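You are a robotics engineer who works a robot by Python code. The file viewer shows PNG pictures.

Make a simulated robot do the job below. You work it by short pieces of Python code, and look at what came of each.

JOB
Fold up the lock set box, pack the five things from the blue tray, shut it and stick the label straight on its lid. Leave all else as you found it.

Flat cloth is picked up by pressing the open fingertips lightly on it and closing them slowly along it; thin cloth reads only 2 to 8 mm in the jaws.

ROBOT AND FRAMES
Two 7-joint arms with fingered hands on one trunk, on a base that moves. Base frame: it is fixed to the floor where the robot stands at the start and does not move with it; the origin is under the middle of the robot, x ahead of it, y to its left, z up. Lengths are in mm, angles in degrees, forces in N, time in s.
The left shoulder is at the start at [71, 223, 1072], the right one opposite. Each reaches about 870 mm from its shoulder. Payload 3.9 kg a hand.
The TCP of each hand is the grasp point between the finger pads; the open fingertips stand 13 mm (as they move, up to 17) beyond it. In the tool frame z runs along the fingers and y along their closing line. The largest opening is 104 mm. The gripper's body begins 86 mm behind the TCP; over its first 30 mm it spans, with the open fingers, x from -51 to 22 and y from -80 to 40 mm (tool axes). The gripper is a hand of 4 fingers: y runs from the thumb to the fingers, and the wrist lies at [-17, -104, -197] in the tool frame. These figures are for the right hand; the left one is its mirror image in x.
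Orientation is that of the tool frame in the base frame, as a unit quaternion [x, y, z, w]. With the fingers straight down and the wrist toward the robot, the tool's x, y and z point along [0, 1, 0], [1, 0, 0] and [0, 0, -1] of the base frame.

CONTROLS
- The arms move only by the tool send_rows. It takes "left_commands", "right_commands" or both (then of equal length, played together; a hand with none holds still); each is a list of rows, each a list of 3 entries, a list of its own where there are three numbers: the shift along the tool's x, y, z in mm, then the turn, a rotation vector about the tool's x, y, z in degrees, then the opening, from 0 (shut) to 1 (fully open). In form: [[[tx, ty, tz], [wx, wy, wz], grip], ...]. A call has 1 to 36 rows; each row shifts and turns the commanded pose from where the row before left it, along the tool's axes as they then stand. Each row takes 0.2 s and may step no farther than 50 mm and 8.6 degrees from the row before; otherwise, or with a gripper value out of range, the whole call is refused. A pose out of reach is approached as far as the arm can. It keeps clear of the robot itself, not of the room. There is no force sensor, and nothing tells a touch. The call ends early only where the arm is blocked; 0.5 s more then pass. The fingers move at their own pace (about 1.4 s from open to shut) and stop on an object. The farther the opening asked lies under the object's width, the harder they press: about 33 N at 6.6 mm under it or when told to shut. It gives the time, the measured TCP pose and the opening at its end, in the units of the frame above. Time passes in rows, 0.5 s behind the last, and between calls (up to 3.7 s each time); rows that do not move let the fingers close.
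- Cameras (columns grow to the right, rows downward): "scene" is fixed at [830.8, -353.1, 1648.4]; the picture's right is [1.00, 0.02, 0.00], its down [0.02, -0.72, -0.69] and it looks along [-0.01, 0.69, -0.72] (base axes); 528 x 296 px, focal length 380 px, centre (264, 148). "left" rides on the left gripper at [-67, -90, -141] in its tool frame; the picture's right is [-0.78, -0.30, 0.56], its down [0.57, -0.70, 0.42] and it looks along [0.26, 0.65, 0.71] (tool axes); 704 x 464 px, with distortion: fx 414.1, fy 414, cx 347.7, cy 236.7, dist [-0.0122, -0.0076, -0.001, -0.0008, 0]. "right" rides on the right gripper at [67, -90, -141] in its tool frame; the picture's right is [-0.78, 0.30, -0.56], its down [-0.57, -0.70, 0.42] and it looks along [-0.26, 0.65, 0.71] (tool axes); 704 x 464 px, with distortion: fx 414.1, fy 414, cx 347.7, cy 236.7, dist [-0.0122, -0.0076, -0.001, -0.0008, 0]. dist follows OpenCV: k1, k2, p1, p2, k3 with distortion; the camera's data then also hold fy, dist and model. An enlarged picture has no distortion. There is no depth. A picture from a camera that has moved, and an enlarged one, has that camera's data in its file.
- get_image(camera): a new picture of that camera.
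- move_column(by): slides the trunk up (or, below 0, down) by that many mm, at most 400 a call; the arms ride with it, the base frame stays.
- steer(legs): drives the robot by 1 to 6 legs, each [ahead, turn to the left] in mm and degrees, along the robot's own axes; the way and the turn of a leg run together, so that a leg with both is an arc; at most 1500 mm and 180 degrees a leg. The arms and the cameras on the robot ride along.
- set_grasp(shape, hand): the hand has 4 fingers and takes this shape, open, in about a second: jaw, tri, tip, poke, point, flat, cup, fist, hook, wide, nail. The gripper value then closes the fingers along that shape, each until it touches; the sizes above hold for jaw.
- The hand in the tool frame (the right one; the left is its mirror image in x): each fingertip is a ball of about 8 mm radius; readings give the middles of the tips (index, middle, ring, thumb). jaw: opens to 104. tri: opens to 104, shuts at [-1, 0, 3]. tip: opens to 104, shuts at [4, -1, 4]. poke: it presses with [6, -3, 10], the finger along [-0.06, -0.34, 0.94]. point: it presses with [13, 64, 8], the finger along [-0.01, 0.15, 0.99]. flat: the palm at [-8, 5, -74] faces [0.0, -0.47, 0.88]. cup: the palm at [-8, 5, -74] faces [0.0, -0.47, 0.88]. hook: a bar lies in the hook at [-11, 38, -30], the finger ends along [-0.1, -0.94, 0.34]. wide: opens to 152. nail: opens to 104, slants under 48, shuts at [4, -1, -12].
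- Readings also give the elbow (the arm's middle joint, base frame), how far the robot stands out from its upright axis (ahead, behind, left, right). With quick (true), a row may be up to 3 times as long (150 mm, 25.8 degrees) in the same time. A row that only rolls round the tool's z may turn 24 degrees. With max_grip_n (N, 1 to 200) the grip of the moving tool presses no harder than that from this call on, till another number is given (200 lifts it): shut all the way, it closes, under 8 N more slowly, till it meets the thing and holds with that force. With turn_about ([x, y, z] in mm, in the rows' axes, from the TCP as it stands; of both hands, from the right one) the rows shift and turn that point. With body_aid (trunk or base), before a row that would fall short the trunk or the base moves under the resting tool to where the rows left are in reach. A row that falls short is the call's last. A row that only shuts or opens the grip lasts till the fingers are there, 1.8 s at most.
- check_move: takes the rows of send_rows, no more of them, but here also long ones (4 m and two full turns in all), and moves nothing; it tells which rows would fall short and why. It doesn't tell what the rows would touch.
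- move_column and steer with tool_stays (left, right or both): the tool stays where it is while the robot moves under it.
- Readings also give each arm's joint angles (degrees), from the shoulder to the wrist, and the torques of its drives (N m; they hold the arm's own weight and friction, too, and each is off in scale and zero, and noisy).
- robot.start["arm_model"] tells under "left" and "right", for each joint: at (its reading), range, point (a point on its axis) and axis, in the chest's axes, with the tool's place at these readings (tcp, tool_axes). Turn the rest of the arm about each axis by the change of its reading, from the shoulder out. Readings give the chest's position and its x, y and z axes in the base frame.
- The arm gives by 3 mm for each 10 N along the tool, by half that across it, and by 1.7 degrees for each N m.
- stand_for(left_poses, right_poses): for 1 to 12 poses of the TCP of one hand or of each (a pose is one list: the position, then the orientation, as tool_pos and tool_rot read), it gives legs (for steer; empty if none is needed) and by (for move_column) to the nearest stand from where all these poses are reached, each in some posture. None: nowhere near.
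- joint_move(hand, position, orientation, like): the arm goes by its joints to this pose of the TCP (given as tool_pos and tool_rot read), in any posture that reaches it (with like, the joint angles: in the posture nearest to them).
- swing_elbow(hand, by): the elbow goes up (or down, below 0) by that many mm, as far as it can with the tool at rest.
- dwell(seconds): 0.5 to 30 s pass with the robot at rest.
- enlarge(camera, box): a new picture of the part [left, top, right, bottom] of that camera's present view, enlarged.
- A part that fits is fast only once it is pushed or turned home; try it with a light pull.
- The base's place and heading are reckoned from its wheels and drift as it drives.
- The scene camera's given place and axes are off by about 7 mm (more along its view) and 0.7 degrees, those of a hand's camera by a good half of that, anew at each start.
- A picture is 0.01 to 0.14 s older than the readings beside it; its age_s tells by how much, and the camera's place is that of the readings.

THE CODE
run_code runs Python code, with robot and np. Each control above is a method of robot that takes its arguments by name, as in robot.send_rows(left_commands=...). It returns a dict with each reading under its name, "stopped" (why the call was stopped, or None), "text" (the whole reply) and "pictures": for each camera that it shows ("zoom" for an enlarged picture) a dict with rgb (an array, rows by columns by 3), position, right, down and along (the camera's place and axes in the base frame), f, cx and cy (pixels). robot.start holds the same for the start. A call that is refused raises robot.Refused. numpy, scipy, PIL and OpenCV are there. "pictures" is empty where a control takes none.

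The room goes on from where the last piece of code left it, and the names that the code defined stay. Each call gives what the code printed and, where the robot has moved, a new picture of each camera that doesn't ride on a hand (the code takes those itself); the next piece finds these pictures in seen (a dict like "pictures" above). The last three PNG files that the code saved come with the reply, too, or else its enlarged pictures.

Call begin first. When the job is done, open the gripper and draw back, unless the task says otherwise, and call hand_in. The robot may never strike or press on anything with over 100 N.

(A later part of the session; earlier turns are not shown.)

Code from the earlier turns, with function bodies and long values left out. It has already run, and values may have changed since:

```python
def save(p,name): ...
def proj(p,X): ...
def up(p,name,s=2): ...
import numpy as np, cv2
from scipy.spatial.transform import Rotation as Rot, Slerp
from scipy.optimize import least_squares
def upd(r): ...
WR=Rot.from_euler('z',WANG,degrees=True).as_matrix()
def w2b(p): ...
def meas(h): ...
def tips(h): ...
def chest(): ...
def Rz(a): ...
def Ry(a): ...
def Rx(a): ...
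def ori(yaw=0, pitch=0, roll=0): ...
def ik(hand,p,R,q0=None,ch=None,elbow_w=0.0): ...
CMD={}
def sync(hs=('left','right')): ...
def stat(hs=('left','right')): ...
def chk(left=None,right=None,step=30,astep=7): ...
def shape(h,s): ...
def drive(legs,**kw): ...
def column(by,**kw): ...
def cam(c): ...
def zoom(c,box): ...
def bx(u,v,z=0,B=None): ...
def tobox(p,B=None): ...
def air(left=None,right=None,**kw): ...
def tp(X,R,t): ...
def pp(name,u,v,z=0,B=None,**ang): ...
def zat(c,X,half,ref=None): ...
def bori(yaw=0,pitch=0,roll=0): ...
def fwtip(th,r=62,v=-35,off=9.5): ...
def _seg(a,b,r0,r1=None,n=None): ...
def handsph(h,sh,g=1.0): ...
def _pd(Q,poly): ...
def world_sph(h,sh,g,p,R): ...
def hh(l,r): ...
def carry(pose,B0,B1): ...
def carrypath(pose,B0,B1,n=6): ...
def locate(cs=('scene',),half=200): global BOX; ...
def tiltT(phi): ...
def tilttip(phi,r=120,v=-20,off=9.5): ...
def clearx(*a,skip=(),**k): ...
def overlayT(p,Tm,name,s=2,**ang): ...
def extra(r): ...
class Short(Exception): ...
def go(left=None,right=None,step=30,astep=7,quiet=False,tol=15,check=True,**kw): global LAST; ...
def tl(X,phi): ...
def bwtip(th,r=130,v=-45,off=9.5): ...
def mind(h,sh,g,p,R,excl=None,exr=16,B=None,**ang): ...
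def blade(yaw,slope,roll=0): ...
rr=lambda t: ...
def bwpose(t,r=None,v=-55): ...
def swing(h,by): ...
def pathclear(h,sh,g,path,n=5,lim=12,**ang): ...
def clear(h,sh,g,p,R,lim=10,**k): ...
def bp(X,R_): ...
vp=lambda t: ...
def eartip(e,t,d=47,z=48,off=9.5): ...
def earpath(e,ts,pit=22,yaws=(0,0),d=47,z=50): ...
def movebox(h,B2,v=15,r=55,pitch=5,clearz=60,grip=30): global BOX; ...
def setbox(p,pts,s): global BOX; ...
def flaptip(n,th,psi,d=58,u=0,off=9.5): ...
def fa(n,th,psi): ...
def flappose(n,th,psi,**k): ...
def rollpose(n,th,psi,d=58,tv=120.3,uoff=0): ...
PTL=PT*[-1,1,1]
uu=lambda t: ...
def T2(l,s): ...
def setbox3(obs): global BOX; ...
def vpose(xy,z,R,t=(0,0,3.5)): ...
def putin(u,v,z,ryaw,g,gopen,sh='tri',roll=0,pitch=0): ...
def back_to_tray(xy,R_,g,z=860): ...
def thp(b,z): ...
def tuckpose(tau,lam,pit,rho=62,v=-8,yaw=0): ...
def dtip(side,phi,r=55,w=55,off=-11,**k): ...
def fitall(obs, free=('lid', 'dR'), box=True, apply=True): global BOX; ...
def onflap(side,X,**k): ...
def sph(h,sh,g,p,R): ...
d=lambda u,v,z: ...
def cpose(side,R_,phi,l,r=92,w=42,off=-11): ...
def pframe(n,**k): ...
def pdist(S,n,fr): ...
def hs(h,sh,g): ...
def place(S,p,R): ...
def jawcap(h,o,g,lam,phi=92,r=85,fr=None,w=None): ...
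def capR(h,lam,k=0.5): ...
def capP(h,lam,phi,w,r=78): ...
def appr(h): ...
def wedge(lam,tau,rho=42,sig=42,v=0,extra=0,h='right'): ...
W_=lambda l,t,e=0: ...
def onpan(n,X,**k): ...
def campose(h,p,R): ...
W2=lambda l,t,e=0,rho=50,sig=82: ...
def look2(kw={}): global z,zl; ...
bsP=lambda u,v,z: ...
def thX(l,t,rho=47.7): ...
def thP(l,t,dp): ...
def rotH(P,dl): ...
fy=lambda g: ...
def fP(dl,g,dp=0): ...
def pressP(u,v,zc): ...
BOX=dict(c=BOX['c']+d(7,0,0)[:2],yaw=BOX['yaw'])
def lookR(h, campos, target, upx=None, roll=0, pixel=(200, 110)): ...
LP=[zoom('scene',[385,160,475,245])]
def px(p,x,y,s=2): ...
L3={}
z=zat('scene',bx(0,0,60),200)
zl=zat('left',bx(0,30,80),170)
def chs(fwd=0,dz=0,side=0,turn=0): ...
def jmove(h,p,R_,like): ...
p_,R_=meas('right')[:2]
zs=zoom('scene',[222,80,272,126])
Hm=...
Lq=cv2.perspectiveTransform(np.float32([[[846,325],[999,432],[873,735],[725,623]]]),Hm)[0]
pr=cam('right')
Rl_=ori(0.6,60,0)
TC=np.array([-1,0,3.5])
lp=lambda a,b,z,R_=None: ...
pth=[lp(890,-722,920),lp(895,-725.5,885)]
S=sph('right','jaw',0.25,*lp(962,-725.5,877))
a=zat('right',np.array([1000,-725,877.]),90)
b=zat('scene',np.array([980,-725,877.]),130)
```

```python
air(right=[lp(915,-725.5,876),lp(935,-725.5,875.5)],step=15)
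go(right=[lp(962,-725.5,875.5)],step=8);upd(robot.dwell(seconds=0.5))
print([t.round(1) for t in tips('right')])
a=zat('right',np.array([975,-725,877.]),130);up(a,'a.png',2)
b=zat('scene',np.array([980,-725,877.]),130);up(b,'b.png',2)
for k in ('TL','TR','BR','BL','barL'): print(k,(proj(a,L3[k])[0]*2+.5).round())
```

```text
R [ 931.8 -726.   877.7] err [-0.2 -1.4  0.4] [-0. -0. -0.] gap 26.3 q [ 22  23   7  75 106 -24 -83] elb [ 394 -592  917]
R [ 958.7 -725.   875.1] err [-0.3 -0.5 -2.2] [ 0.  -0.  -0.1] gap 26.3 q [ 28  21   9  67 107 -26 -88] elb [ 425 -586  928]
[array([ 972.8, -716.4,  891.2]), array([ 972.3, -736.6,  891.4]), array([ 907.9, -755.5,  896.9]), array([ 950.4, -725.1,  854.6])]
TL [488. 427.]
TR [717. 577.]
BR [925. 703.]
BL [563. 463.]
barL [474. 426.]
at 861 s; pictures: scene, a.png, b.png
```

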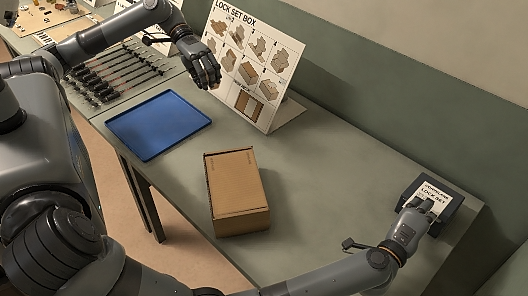

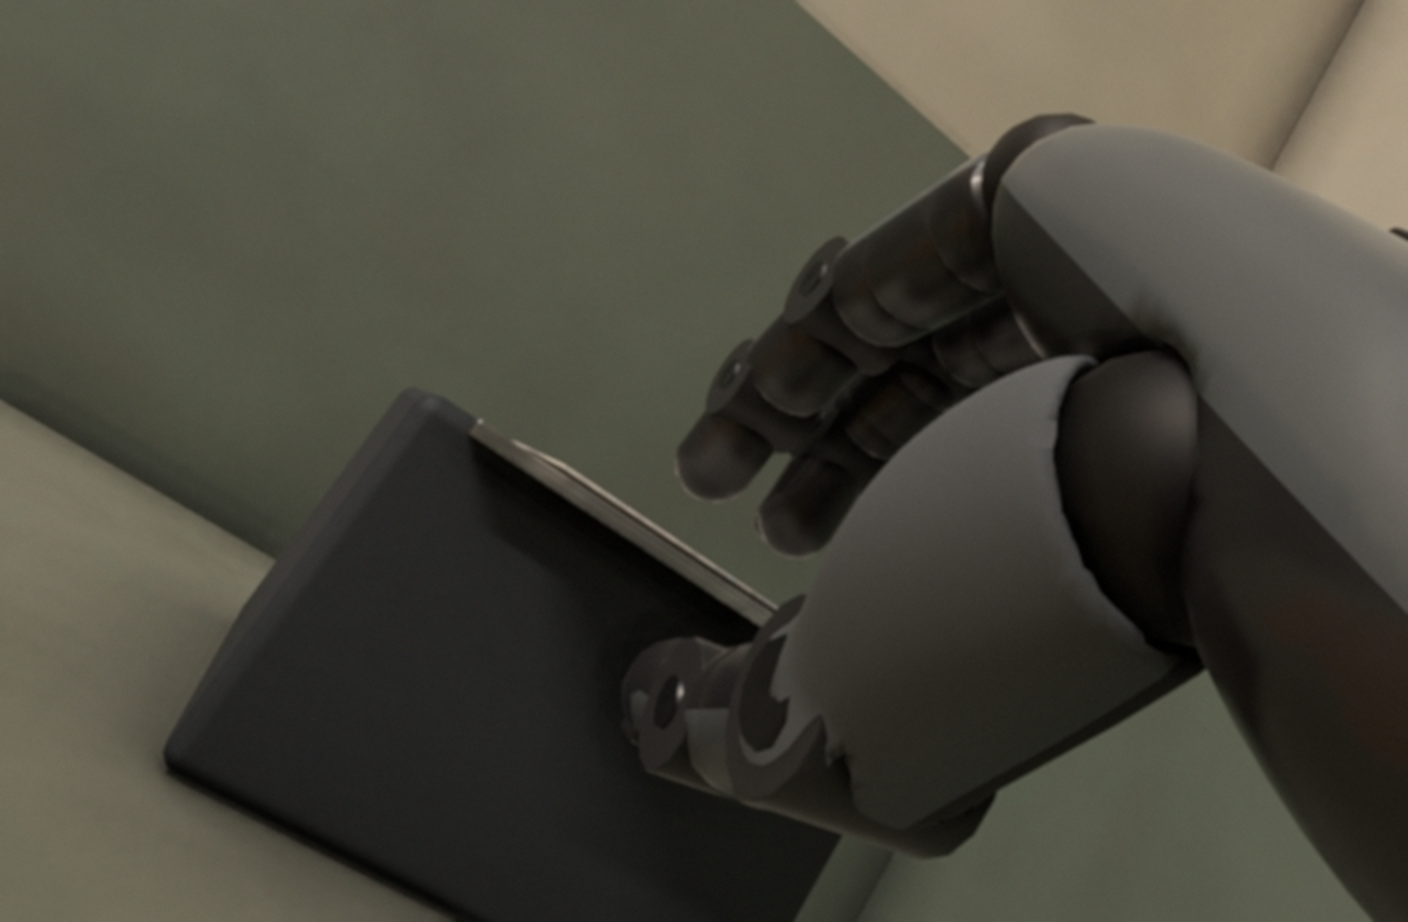

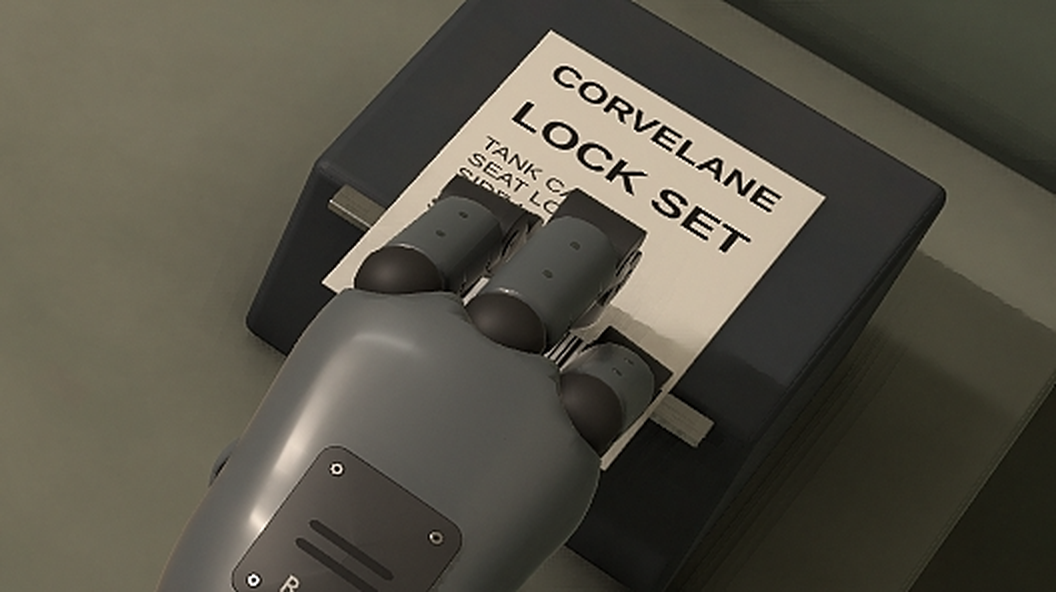

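```python
Rl2=ori(0.6,63,0)
go(right=[lp(963,-725.5,878,Rl2)],step=3,astep=2);upd(robot.dwell(seconds=0.5))
T=tips('right');print(((T[0]+T[1])/4+T[3]/2).round(1))
dz=876.3-((T[0]+T[1])/4+T[3]/2)[2]
if abs(dz)>1: go(right=[(CMD['right'][0]+[0,0,dz],None)])
go(right=[(None,None,0.0)],max_grip_n=9);upd(robot.dwell(seconds=1))
stat(['right']);print([t.round(1) for t in tips('right')])
a=zat('right',np.array([975,-725,877.]),130);up(a,'a.png',2)
b=zat('scene',np.array([980,-725,877.]),130);up(b,'b.png',2)
```

```text
R [ 959.5 -724.7  881. ] err [-0.4 -0.1  1.4] [-0.1 -0.2 -0.1] gap 26.3 q [ 29  18  14  64 110 -30 -95] elb [ 432 -578  927]
[ 962.5 -725.2  878.4]
R [ 960.8 -724.8  876.4] err [ 0.9 -0.2 -1.1] [ 0.  -0.2 -0. ] gap 26.3 q [ 29  18  15  64 110 -31 -96] elb [ 432 -572  928]
R [ 960.  -724.8  879.2] err [ 0.1 -0.2  1.7] [-0.1 -0.4 -0.1] gap 0.0 q [ 29  18  15  64 110 -31 -96] elb [ 432 -572  928]
R [ 960.  -724.7  879. ] err [ 0.2 -0.2  1.5] [ 0.  -0.4 -0. ] gap 0.2 q [ 29  17  15  64 110 -31 -96] elb [ 435 -575  926]
[array([ 965.8, -717.1,  882.7]), array([ 965.3, -736. ,  882.7]), array([ 901.4, -755.4,  901.2]), array([ 957.3, -725.1,  870.4])]
at 865 s; pictures: scene, a.png, b.png
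```

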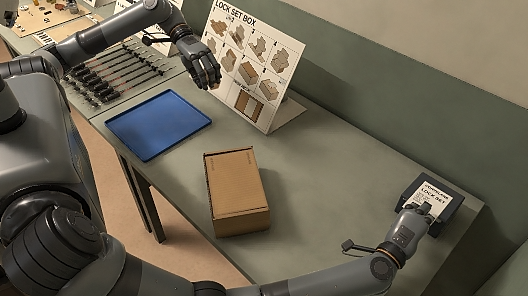

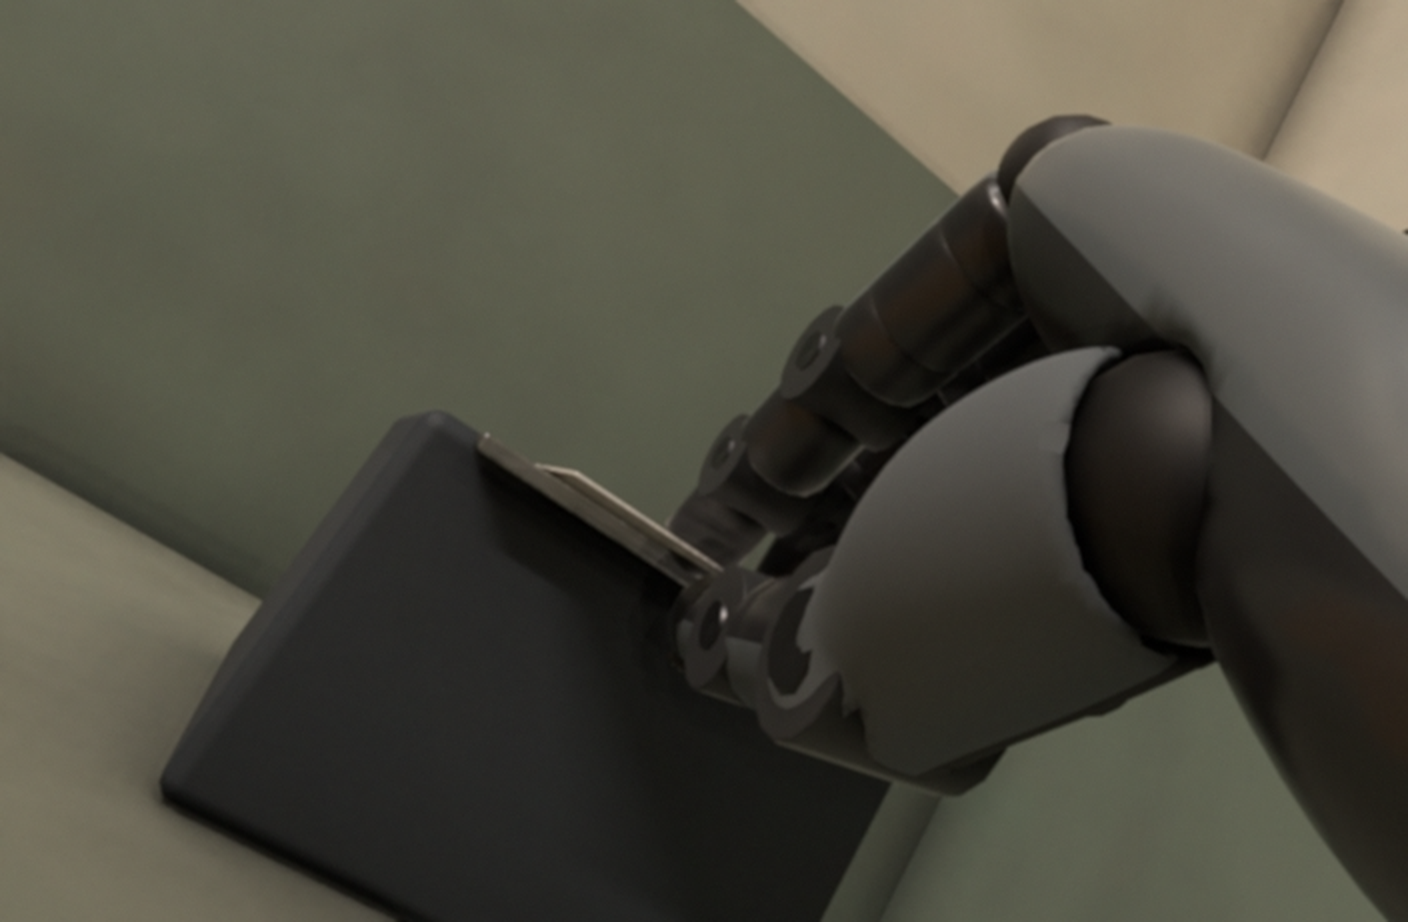

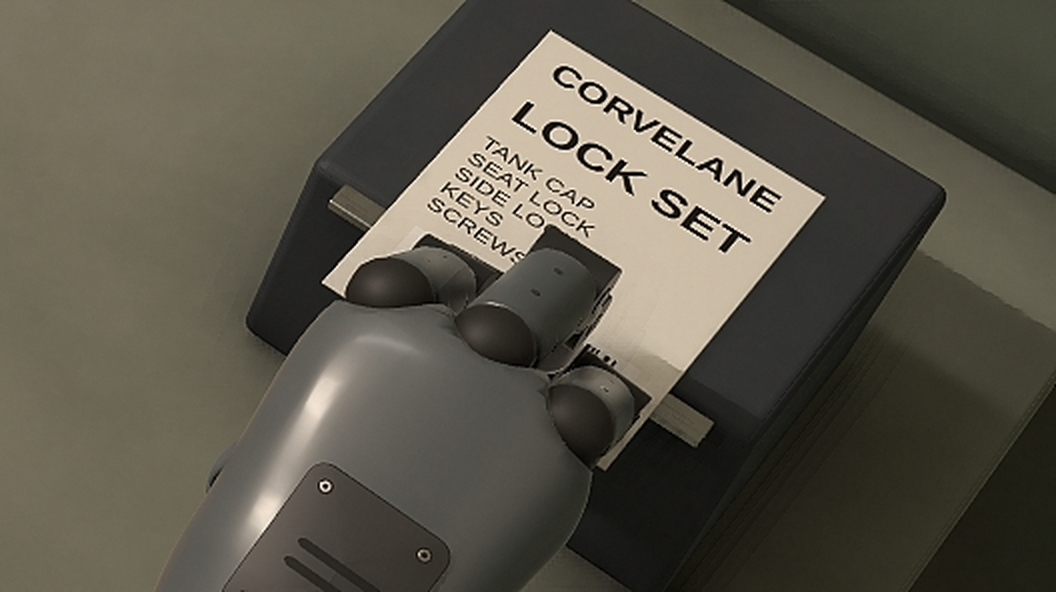

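```python
Pp=CMD['right']
go(right=[(Pp[0]+[-1,0,14],None)],step=2.5);upd(robot.dwell(seconds=0.5))
print([t.round(1) for t in tips('right')])
a=zat('right',np.array([975,-725,877.]),130);up(a,'a.png',2)
b=zat('scene',np.array([980,-725,877.]),130);up(b,'b.png',2)
```

```text
R [ 957.5 -725.3  892.2] err [-1.3 -0.7  0.7] [-0.  -0.4 -0.2] gap 0.2 q [ 28  19  13  68 109 -28 -91] elb [ 424 -575  929]
[array([ 963.5, -717.9,  896. ]), array([ 962.2, -736.6,  894.7]), array([ 898.1, -755.2,  916.6]), array([ 954.9, -725.8,  883.7])]
at 867 s; pictures: scene, a.png, b.png
```

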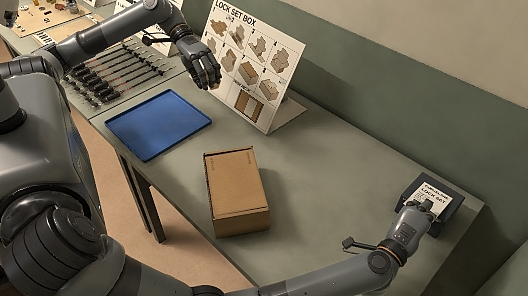

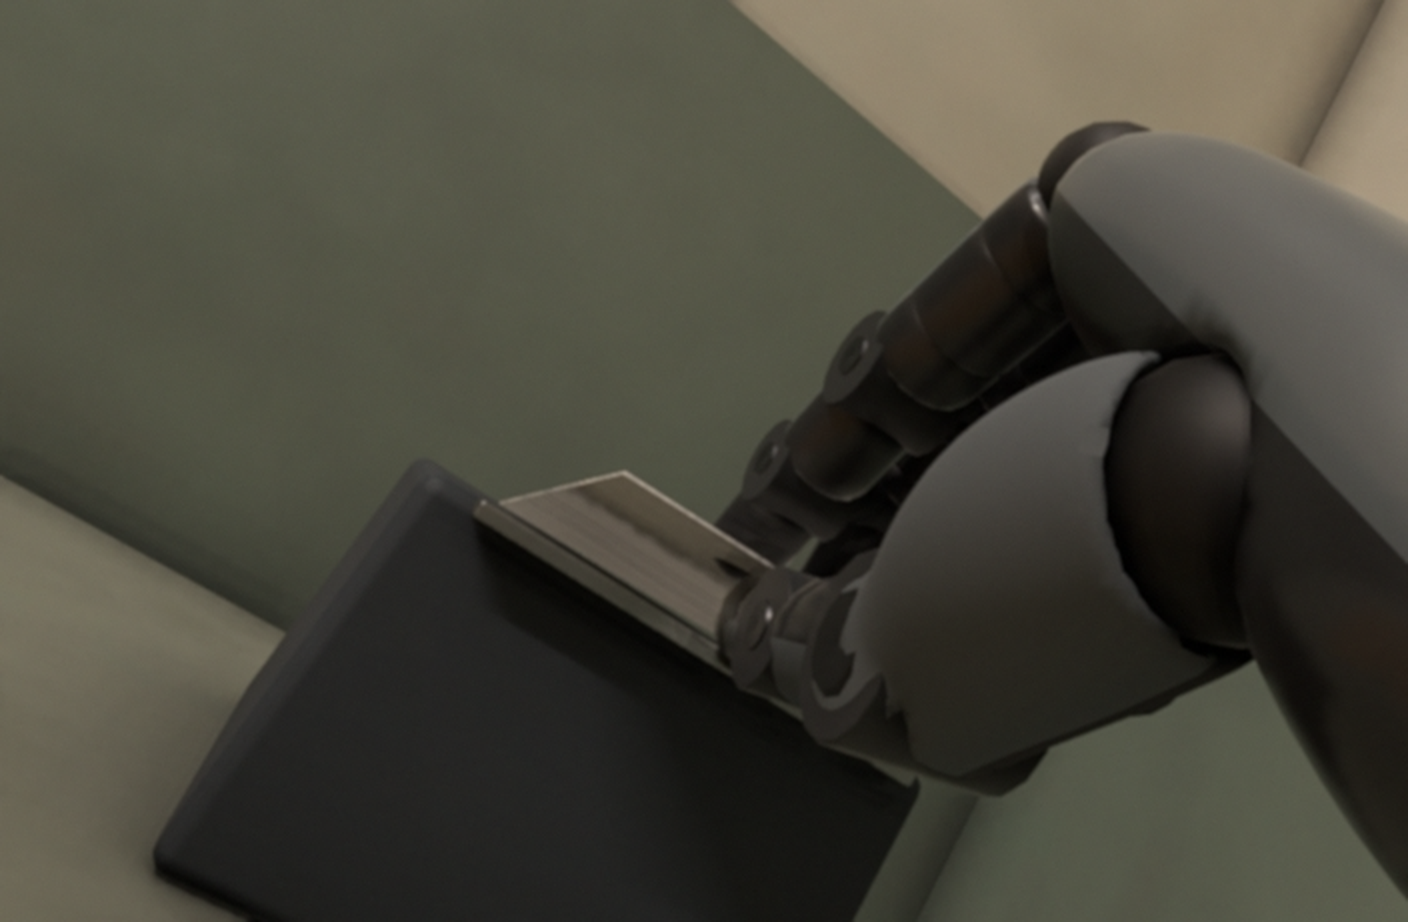

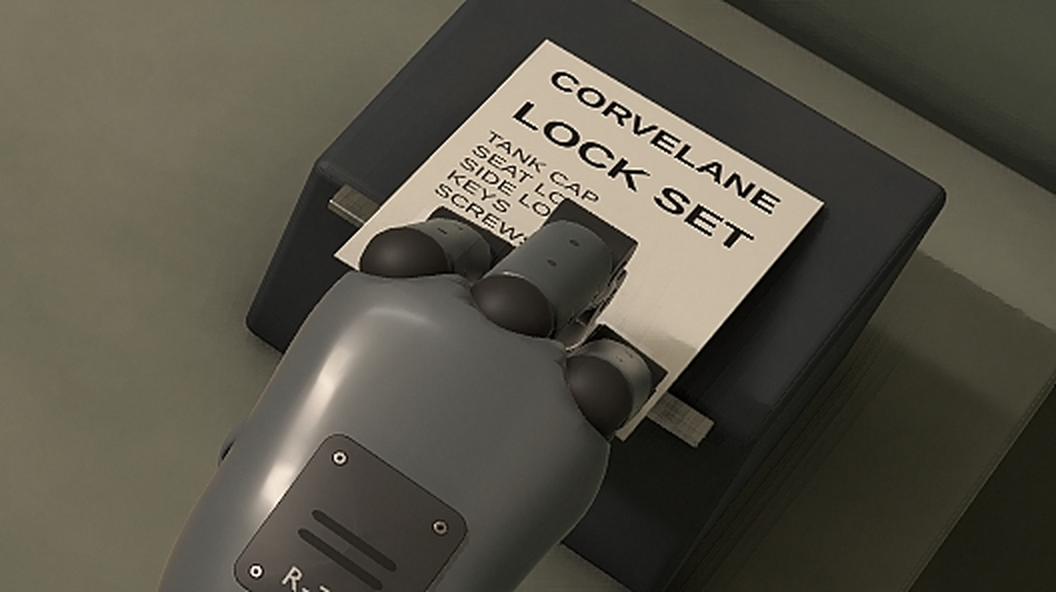

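```python
pth=[lp(960,-725.5,905,ori(0.6,65,0)),lp(956,-725.5,925,ori(0.6,70,0)),lp(948,-725.5,950,ori(0.6,76,0)),lp(930,-720,985,ori(0.6,82,0))]
go(right=pth,step=6,astep=2);upd(robot.dwell(seconds=1))
p_,R_=meas('right')[:2];print([(R_.T@(t-p_)).round(1) for t in tips('right')])
a=cam('right');up(a,'a.png',2)
b=zat('scene',np.array([970,-720,960.]),150);up(b,'b.png',2)
```

```text
R [ 925.4 -718.8  984.3] err [-1.2  0.2 -1.2] [0.1 0.3 0.1] gap 1.1 q [  25   11   25   77  120  -39 -104] elb [ 421 -547  906]
[array([7.7, 3.8, 3.4]), array([-11.6,   6.2,   3. ]), array([-29.4,  -5.1, -64.3]), array([ 0.9, -8. ,  1.8])]
at 872 s; pictures: scene, a.png, b.png
```

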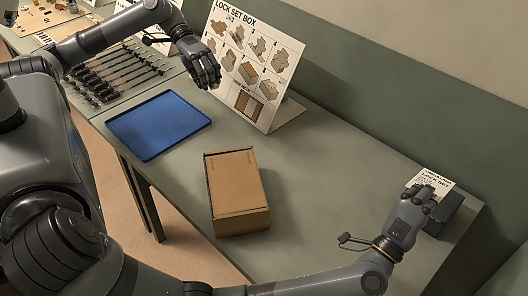

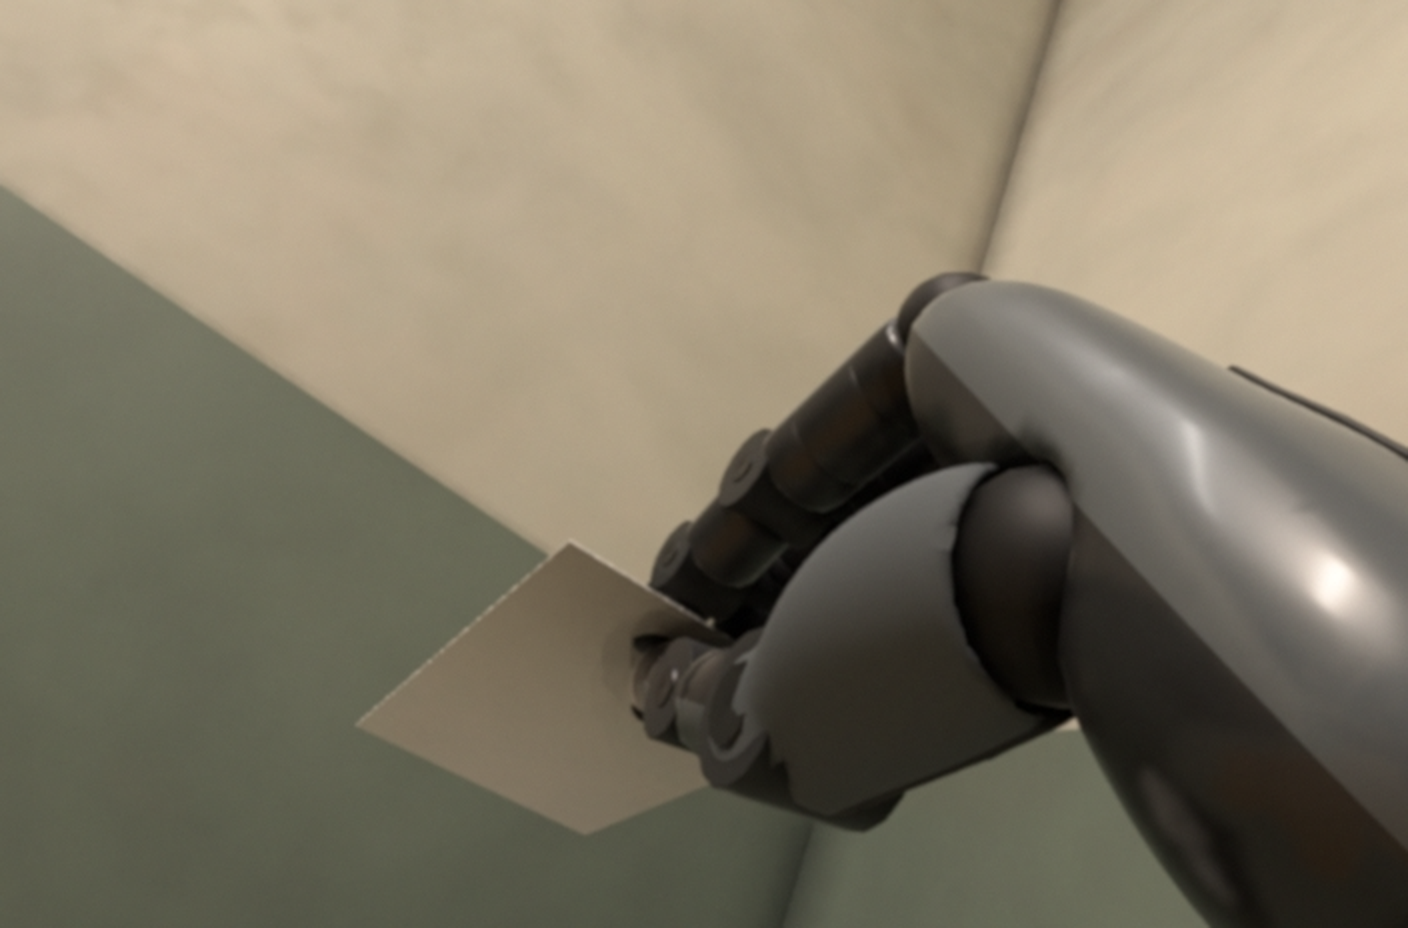

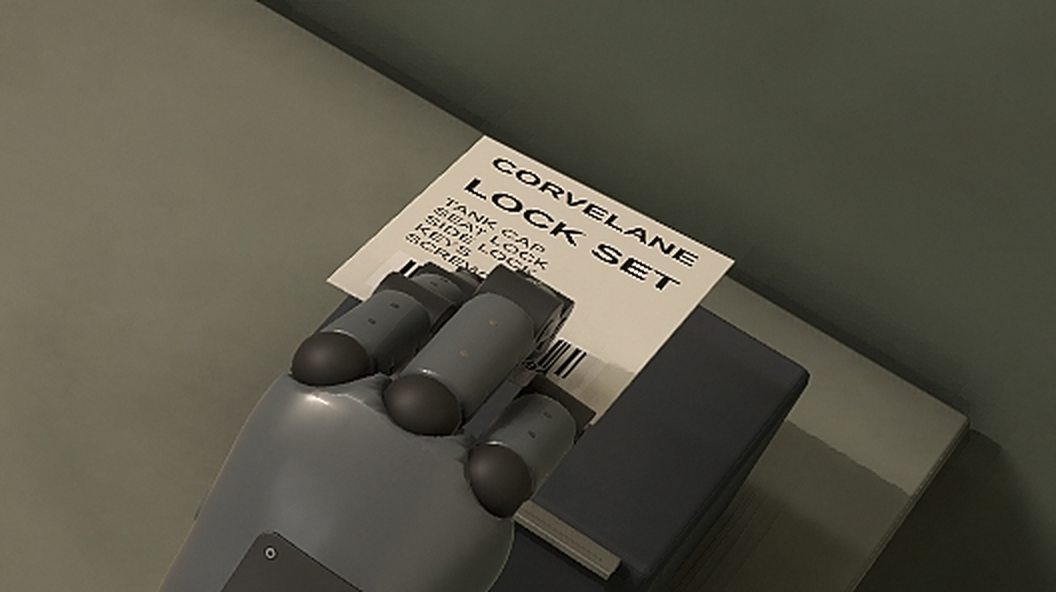

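```python
LC={'TL':(57.2,38.15),'TR':(57.2,-38.15),'BR':(-57.2,-38.15),'BL':(-57.2,38.15)}
def labfit(obs,c0,R0f,show=True):
    def un(x): return x[:3],Rot.from_rotvec(x[3:]).as_matrix()@R0f
    def f(x):
        c,R_=un(x);return np.concatenate([proj(p,c+R_@np.r_[LC[k],0])[0]-((np.array(xy)+.5)/s-.5) for p,s,k,xy in obs])
    r=least_squares(f,np.r_[c0,0,0,0],x_scale=[1,1,1,.01,.01,.01]);c,R_=un(r.x)
    if show: print('c',c.round(1),'ypr',Rot.from_matrix(R_).as_euler('ZYX',degrees=True).round(1),r.fun.round(1))
    return c,R_
oR=[(a,2,'BL',(570,540)),(a,2,'TL',(357,724)),(a,2,'TR',(586,835))]
oS=[(b,2,'TL',(484,135)),(b,2,'TR',(735,262)),(b,2,'BL',(327,281))]
p_,R_=meas('right')[:2]
for o in (oR,oR+oS):
    c,RL=labfit(o,np.array([972,-720,970.]),Ry(17))
    print('in tool',(R_.T@(c-p_)).round(1),(R_.T@RL).round(2).tolist(),[ (RL.T@(t-c)).round(1) for t in tips('right')])
```

```text
c [ 965.8 -720.   971. ] ypr [ 1.8 14.9 -3.5] [-0.  0.  0. -0. -0.  0.]
in tool [-1.7 -7.4 41.6] [[0.02, 1.0, 0.07], [-0.12, -0.07, 0.99], [0.99, -0.03, 0.11]] [array([-39. ,   9.8,   7.4]), array([-40.1,  -9.6,   8.4]), array([-106. ,  -24.7,  -11.7]), array([-39.4,   3.8,  -4.9])]
c [ 968.  -719.8  971.8] ypr [ 2.  15.1 -3.3] [-1.  -1.  -0.4 -1.2 -1.6 -1.1  0.6  1.5  1.   1.3  1.1  1.3]
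in tool [-1.6 -6.3 43.7] [[0.02, 1.0, 0.07], [-0.12, -0.06, 0.99], [0.99, -0.03, 0.12]] [array([-41. ,   9.9,   5.9]), array([-42.1,  -9.5,   6.9]), array([-108. ,  -24.5,  -13.3]), array([-41.3,   3.9,  -6.4])]
at 872 s; pictures: none, as the robot has not moved
```

```python
LT=(R_.T@(c-p_),R_.T@RL)   # label in tool frame
go(right=[(CMD['right'][0]+[-10,30,40],None)],step=12,quiet=True)
r=drive([[-150,0]])
stat()
def labP(u,v,zfar,alpha,yaw=0,roll=0):
    # far-edge middle of the label at box (u,v,zfar), far end down by alpha
    RLw=Rz(BOX['yaw']+yaw)@Ry(alpha)@Rx(roll);cw=bx(u,v,zfar)-RLw@[57.2,0,0]
    R_=RLw@LT[1].T;return (cw-R_@LT[0],R_)
for al in (16,19,22,25):
    p,R_=labP(59,-20.5,83.5,al);k=ik('right',p,R_)
    print(al,clear('right','jaw',0.0,p,R_,lim=15),k[0].round(),round(k[1],1),k[2].round(),(sph('right','jaw',0,p,R_)@[0,0,1,-1]).min().round(),(p+R_@[-17,-104,-197]).round())
pth=[(np.array([760,-560,1010.]),CMD['right'][1]),labP(59,-20.5,150,21),labP(59,-20.5,115,21)]
print(chk(right=pth+[labP(59,-20.5,83.5,21)]))
```

```text
robot at [ 160.4 -169.9] heading -18.3 None
L [ 668.6  -65.8 1002.4] err [0. 0. 0.] [0. 0. 0.] gap 31.1 q [ -2  65  17 117 128 -74 -54] elb [ 394  268 1036]
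R [ 777.7 -646.2 1022.6] err [0. 0. 0.] [0. 0. 0.] gap 0.0 q [ 20  13  18  91 117 -28 -95] elb [ 258 -502  899]
16 thumb-fw:3 thumb-lid:8 thumb-tuck:8 [ -31.  -23.  -14.  113.  150.  -29. -172.] 87.2 [ 100. -252.  907.] 794.0 [ 483. -234.  846.]
19 thumb-fw:10 thumb-lid:14 thumb-tuck:14 [ -2.   2. -49. 107.  70.  63. -91.] 0.0 [ 168. -395.  862.] 810.0 [ 481. -234.  862.]
22  [ -0.   4. -49. 110.  76.  64. -96.] 0.0 [ 173. -405.  862.] 826.0 [ 480. -233.  878.]
25  [  -0.    4.  -48.  113.   81.   63. -100.] 0.0 [ 174. -405.  862.] 843.0 [ 480. -233.  895.]
every row is in reach
right fingertips at the last pose, as now bent (base frame): [[713.0, 252.0, 930.0], [716.0, 234.0, 931.0], [653.0, 202.0, 936.0], [709.0, 245.0, 918.0]]
at 876 s; pictures: scene
```

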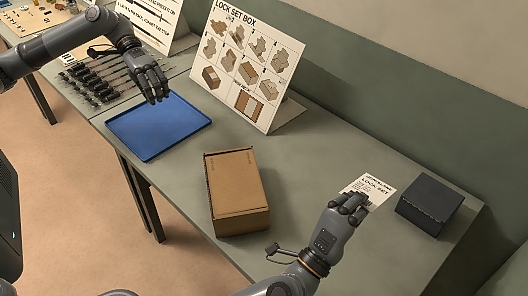

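```python
pth=[(np.array([760,-560,1010.]),CMD['right'][1]),labP(59,-20.5,150,19),labP(59,-20.5,108,19)]
air(right=pth,step=16,astep=3)
shape('left','point')
RpL=bori(-75,30,0)
for X in ((20,90,160),(50,-20,125),(50,-20,90)):
    p=tp(bx(*X),RpL,PTL);k=ik('left',p,RpL);print(X,k[0].round(),round(k[1],1),hh(('point',0,p,RpL),('jaw',0,*CMD['right'])),tobox(campose('left',p,RpL)[0]).round())
air(left=[(tp(bx(0,110,175),RpL,PTL),RpL,0.0)]);upd(robot.dwell(seconds=0.5))
zl=zat('left',bx(0,0,90),210);z=zat('scene',bx(0,0,90),190);pr=cam('right')
up(zl,'a.png',2);up(z,'b.png',2);up(pr,'c.png',2)
```

```text
Traceback (most recent call last):
  File "code199", line 2, in <module>
    air(right=pth,step=16,astep=3)
    ~~~^^^^^^^^^^^^^^^^^^^^^^^^^^^
  File "code22", line 6, in air
    ok=go(left=left,right=right,**kw);blend([h for h,v in(('left',left),('right',right)) if v]);return ok
  File "code44", line 14, in go
    if 'every row is in reach' not in t: raise Short('not sent: '+t[:600])
                                         ^^^^^^^^^^^^^^^^^^^^^^^^^^^^^^^^^
Short: not sent: right hand would fall short: row 13, 15, 16, 17, 18, 19, 20, 21 (row 13: the arm would meet the robot's body; short by 12.0 mm and 2.0 degrees; another posture of the arm reaches the last pose; with body_aid the robot looks for a place from which the rows are in reach)
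right fingertips at the last pose, as now bent (base frame): [[712.0, 252.0, 951.0], [715.0, 234.0, 952.0], [652.0, 201.0, 954.0], [708.0, 245.0, 939.0]]
at 876 s; pictures: scene
```

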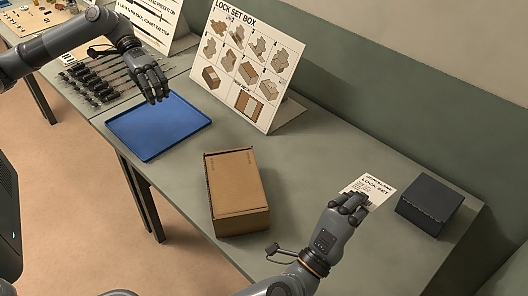

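```python
swing('right',110);stat(['right'])
t=chk(right=pth+[labP(59,-20.5,83.5,19)],step=16,astep=3);print(t)
```

```text
elbow [ 229.2 -570.6  924.6] None []
R [ 777.1 -646.1 1023.1] err [-0.6  0.1  0.5] [ 0.  -0.1 -0.2] gap 0.0 q [  19   29    5   85  156  -22 -120] elb [ 229 -571  925]
right hand would fall short: row 14, 15, 16, 17, 18, 19, 20, 21 (row 14: the arm would meet the robot's body; short by 17.0 mm and 2.0 degrees; another posture of the arm reaches the last pose; with body_aid the robot looks for a place from which the rows are in reach)
right fingertips at the last pose, as now bent (base frame): [[712.0, 252.0, 926.0], [715.0, 234.0, 928.0], [652.0, 201.0, 930.0], [708.0, 245.0, 915.0]]
at 877 s; pictures: scene
```

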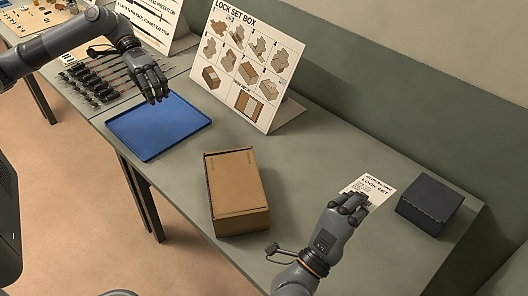

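```python
Rc_=CMD['right'][1];pt=np.array([760,-600,1050.])
k=ik('right',pt,Rc_,np.array([20,50,-35,100,-85,-25,100.]));print(k)
jmove('right',pt,Rc_,k[0])
pth=[labP(59,-20.5,150,19),labP(59,-20.5,108,19)]
print(chk(right=pth+[labP(59,-20.5,83.5,19)],step=16,astep=3))
up(cam('right'),'a.png',2)
```

```text
(array([ 47.1,  70.4, -67.2,  84.9, -89.8, -51.6, 172. ]), 5.4619071615957955, array([ 239., -681., 1103.]))
Traceback (most recent call last):
  File "code201", line 3, in <module>
    jmove('right',pt,Rc_,k[0])
    ~~~~~^^^^^^^^^^^^^^^^^^^^^
  File "code190", line 2, in jmove
    r=upd(robot.joint_move(hand=h,position=[float(x) for x in w2b(np.array(p,float))],orientation=[float(x) for x in Rot.from_matrix(WR@R_).as_quat()],like=[float(x) for x in like]))
          ~~~~~~~~~~~~~~~~^^^^^^^^^^^^^^^^^^^^^^^^^^^^^^^^^^^^^^^^^^^^^^^^^^^^^^^^^^^^^^^^^^^^^^^^^^^^^^^^^^^^^^^^^^^^^^^^^^^^^^^^^^^^^^^^^^^^^^^^^^^^^^^^^^^^^^^^^^^^^^^^^^^^^^^^^^^
Refused: it found no way there; nothing moved
at 877 s; pictures: scene
```

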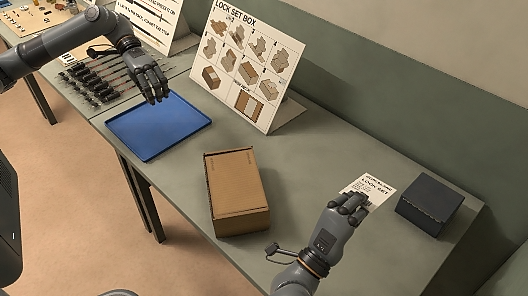

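```python
for zf,al in ((170,19),(108,19),(83.5,19)):
    p,R_=labP(59,-20.5,zf,al)
    for q0 in ([10,20,-55,100,88,70,-81],[25,30,-70,95,85,80,-65]):
        k=ik('right',p,R_,np.array(q0,float));print(zf,k[0].round(),round(k[1],1),k[2].round())
p,R_=labP(59,-90,190,19)
k=ik('right',p,R_,np.array([15,30,-55,100,90,65,-70.]));print(k)
try: jmove('right',p,R_,k[0])
except Exception as e: print(e)
```

```text
170 [   8.    9.  -51.  120.   86.   68. -108.] 0.0 [ 206. -438.  868.]
170 [   8.    9.  -51.  120.   86.   69. -108.] 0.0 [ 208. -442.  869.]
108 [  5.   9. -52. 112.  79.  69. -97.] 0.0 [ 192. -434.  865.]
108 [  6.   9. -53. 112.  80.  70. -97.] 0.0 [ 194. -438.  866.]
83.5 [  5.   9. -53. 108.  77.  71. -93.] 0.0 [ 190. -432.  865.]
83.5 [  8.  12. -55. 108.  81.  75. -94.] 0.0 [ 204. -451.  869.]
(array([  -2.2,   14.4,  -43.4,  133.5,   88.8,   59.1, -109.8]), 0.005500836012981548, array([ 148.1, -454.2,  866.2]))
it found no way there; nothing moved
at 877 s; pictures: scene
```

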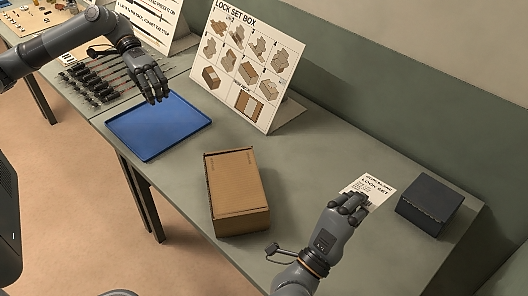

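```python
swing('right',-22);stat(['right'])
for v in (-200,-160,-120,-80):
    print(v,chk(right=[labP(59,v,170,19)],step=16,astep=3)[:160].split('\n')[0])
```

```text
elbow [ 241.7 -536.5  908.2] None []
R [ 777.5 -646.  1024. ] err [-0.2  0.2  1.4] [0. 0. 0.] gap 0.0 q [  19   21   12   89  132  -24 -104] elb [ 242 -537  908]
-200 every row is in reach
-160 every row is in reach
-120 every row is in reach
-80 every row is in reach
at 878 s; pictures: scene
```

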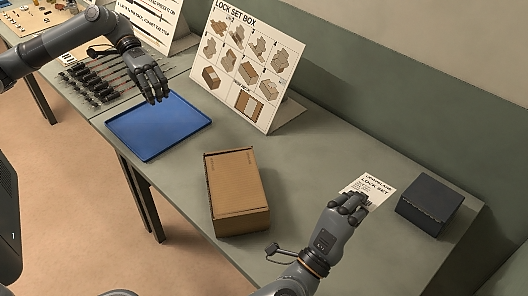

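```python
air(right=[labP(59,-130,170,19)],step=14,astep=3)
swing('right',45);stat(['right'])
pth=[labP(59,-20.5,150,19),labP(59,-20.5,108,19)]
print(chk(right=pth+[labP(59,-20.5,83.5,19),labP(20,-20.5,100,19)],step=16,astep=3))
up(cam('right'),'a.png',2)
```

```text
R [ 607.8 -437.2 1009.5] err [-0.  -0.6  0.5] [-0.  -0.2  0. ] gap 0.0 q [ -14   11  -38  136   82   48 -102] elb [  93 -420  870]
elbow [ 170.4 -571.3  915.8] None []
R [ 609.9 -437.2 1009.2] err [ 2.1 -0.1 -0.1] [-0.1 -0.2  0.1] gap 0.0 q [   9   38  -50  137  100   79 -102] elb [ 170 -571  916]
every row is in reach
right fingertips at the last pose, as now bent (base frame): [[673.0, 242.0, 942.0], [676.0, 224.0, 943.0], [614.0, 192.0, 946.0], [670.0, 235.0, 931.0]]
at 884 s; pictures: scene, a.png
```

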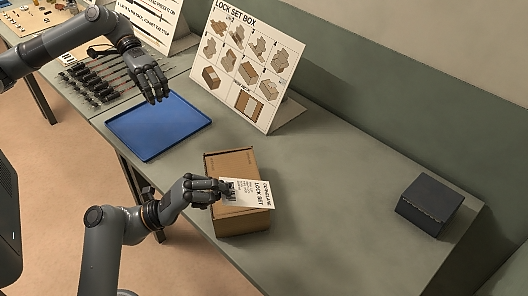

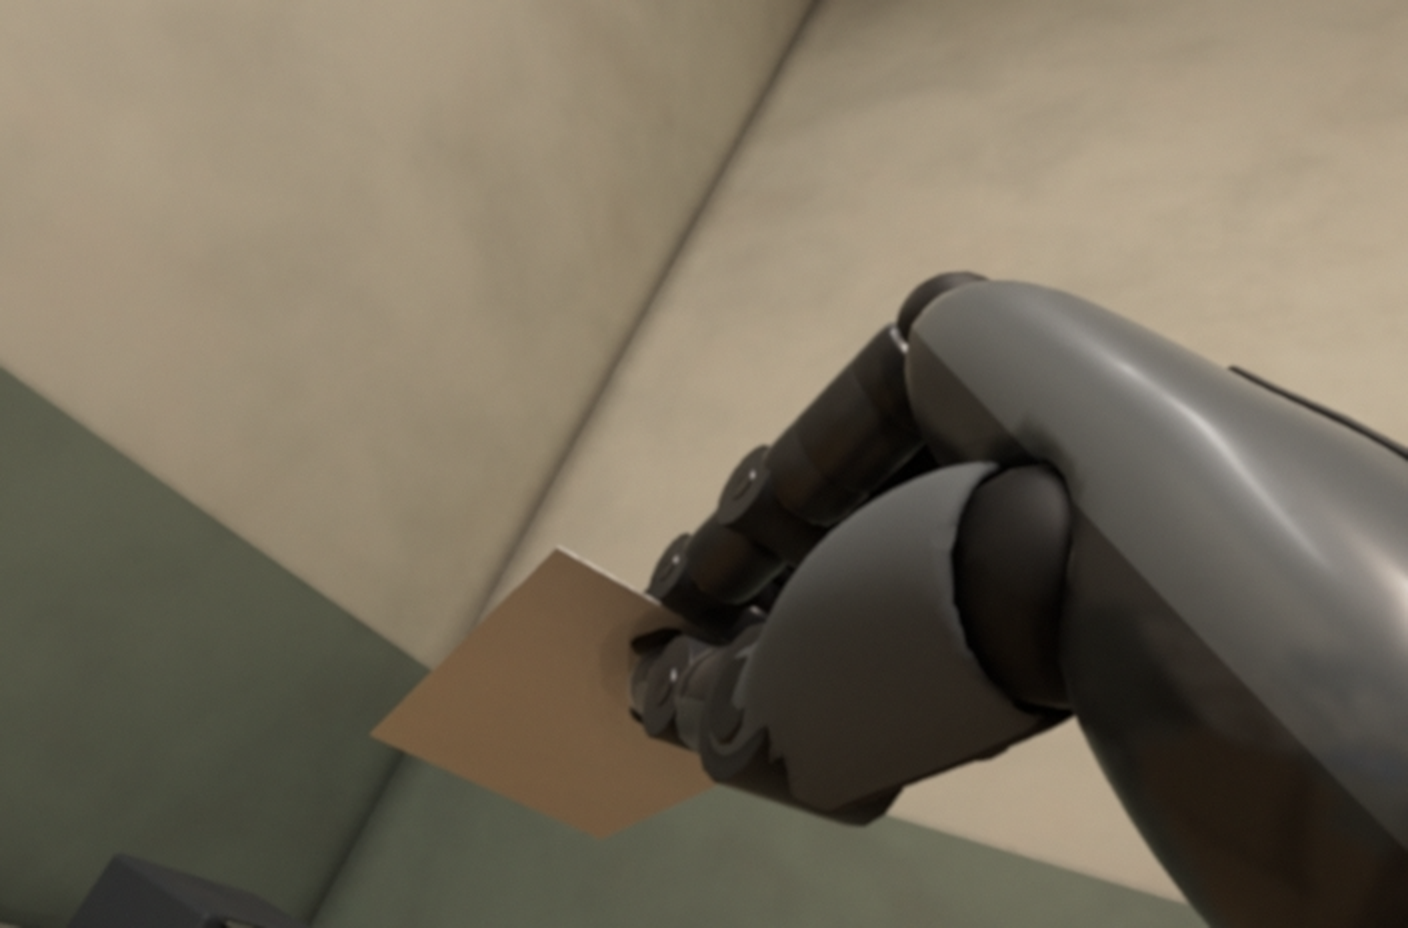

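```python
shape('left','point')
RpL=bori(-75,30,0)
for X in ((20,90,160),(50,-20,125),(50,-20,90)):
    p=tp(bx(*X),RpL,PTL);k=ik('left',p,RpL);print(X,k[0].round(),round(k[1],1),hh(('point',0,p,RpL),('jaw',0,*labP(59,-20.5,90,19))),tobox(campose('left',p,RpL)[0]).round())
air(right=[labP(59,-20.5,150,19),labP(59,-20.5,110,19)],left=[(tp(bx(-20,170,200),RpL,PTL),RpL,0.0),(tp(bx(10,110,175),RpL,PTL),RpL,0.0)],step=16,astep=3);upd(robot.dwell(seconds=0.5))
zl=zat('left',bx(0,0,90),210);z=zat('scene',bx(0,0,90),190);pr=cam('right')
up(zl,'a.png',2);up(z,'b.png',2);up(pr,'c.png',2)
p_,R_=meas('right')[:2];print([(R_.T@(t-p_)).round(1) for t in tips('right')])
```

```text
(20, 90, 160) [ 45.  39. -18.  72. 111. -82. -68.] 0.0 102 [-85. 273. 205.]
(50, -20, 125) [ 48.  30. -27.  72. 106. -71. -66.] 0.0 54 [-55. 163. 170.]
(50, -20, 90) [ 47.  28. -29.  68. 107. -70. -70.] 0.0 60 [-55. 163. 135.]
L [ 801.7 -209.4  948.3] err [0.  1.2 0.4] [ 0.3 -0.1  0. ] gap 96.0 q [ 45  42 -17  73 113 -84 -67] elb [ 549  104 1031]
R [ 666.8 -341.8  949.1] err [1.  2.  0.1] [-0.  -0.2  0. ] gap 0.0 q [ 18  18 -61 113  91  84 -98] elb [ 242 -490  888]
[array([6.9, 3.1, 4.5]), array([-11.4,   5.1,   2.5]), array([-29.4,  -5.1, -64.3]), array([ 0.9, -8. ,  1.8])]
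at 890 s; pictures: scene, a.png, b.png, c.png
```

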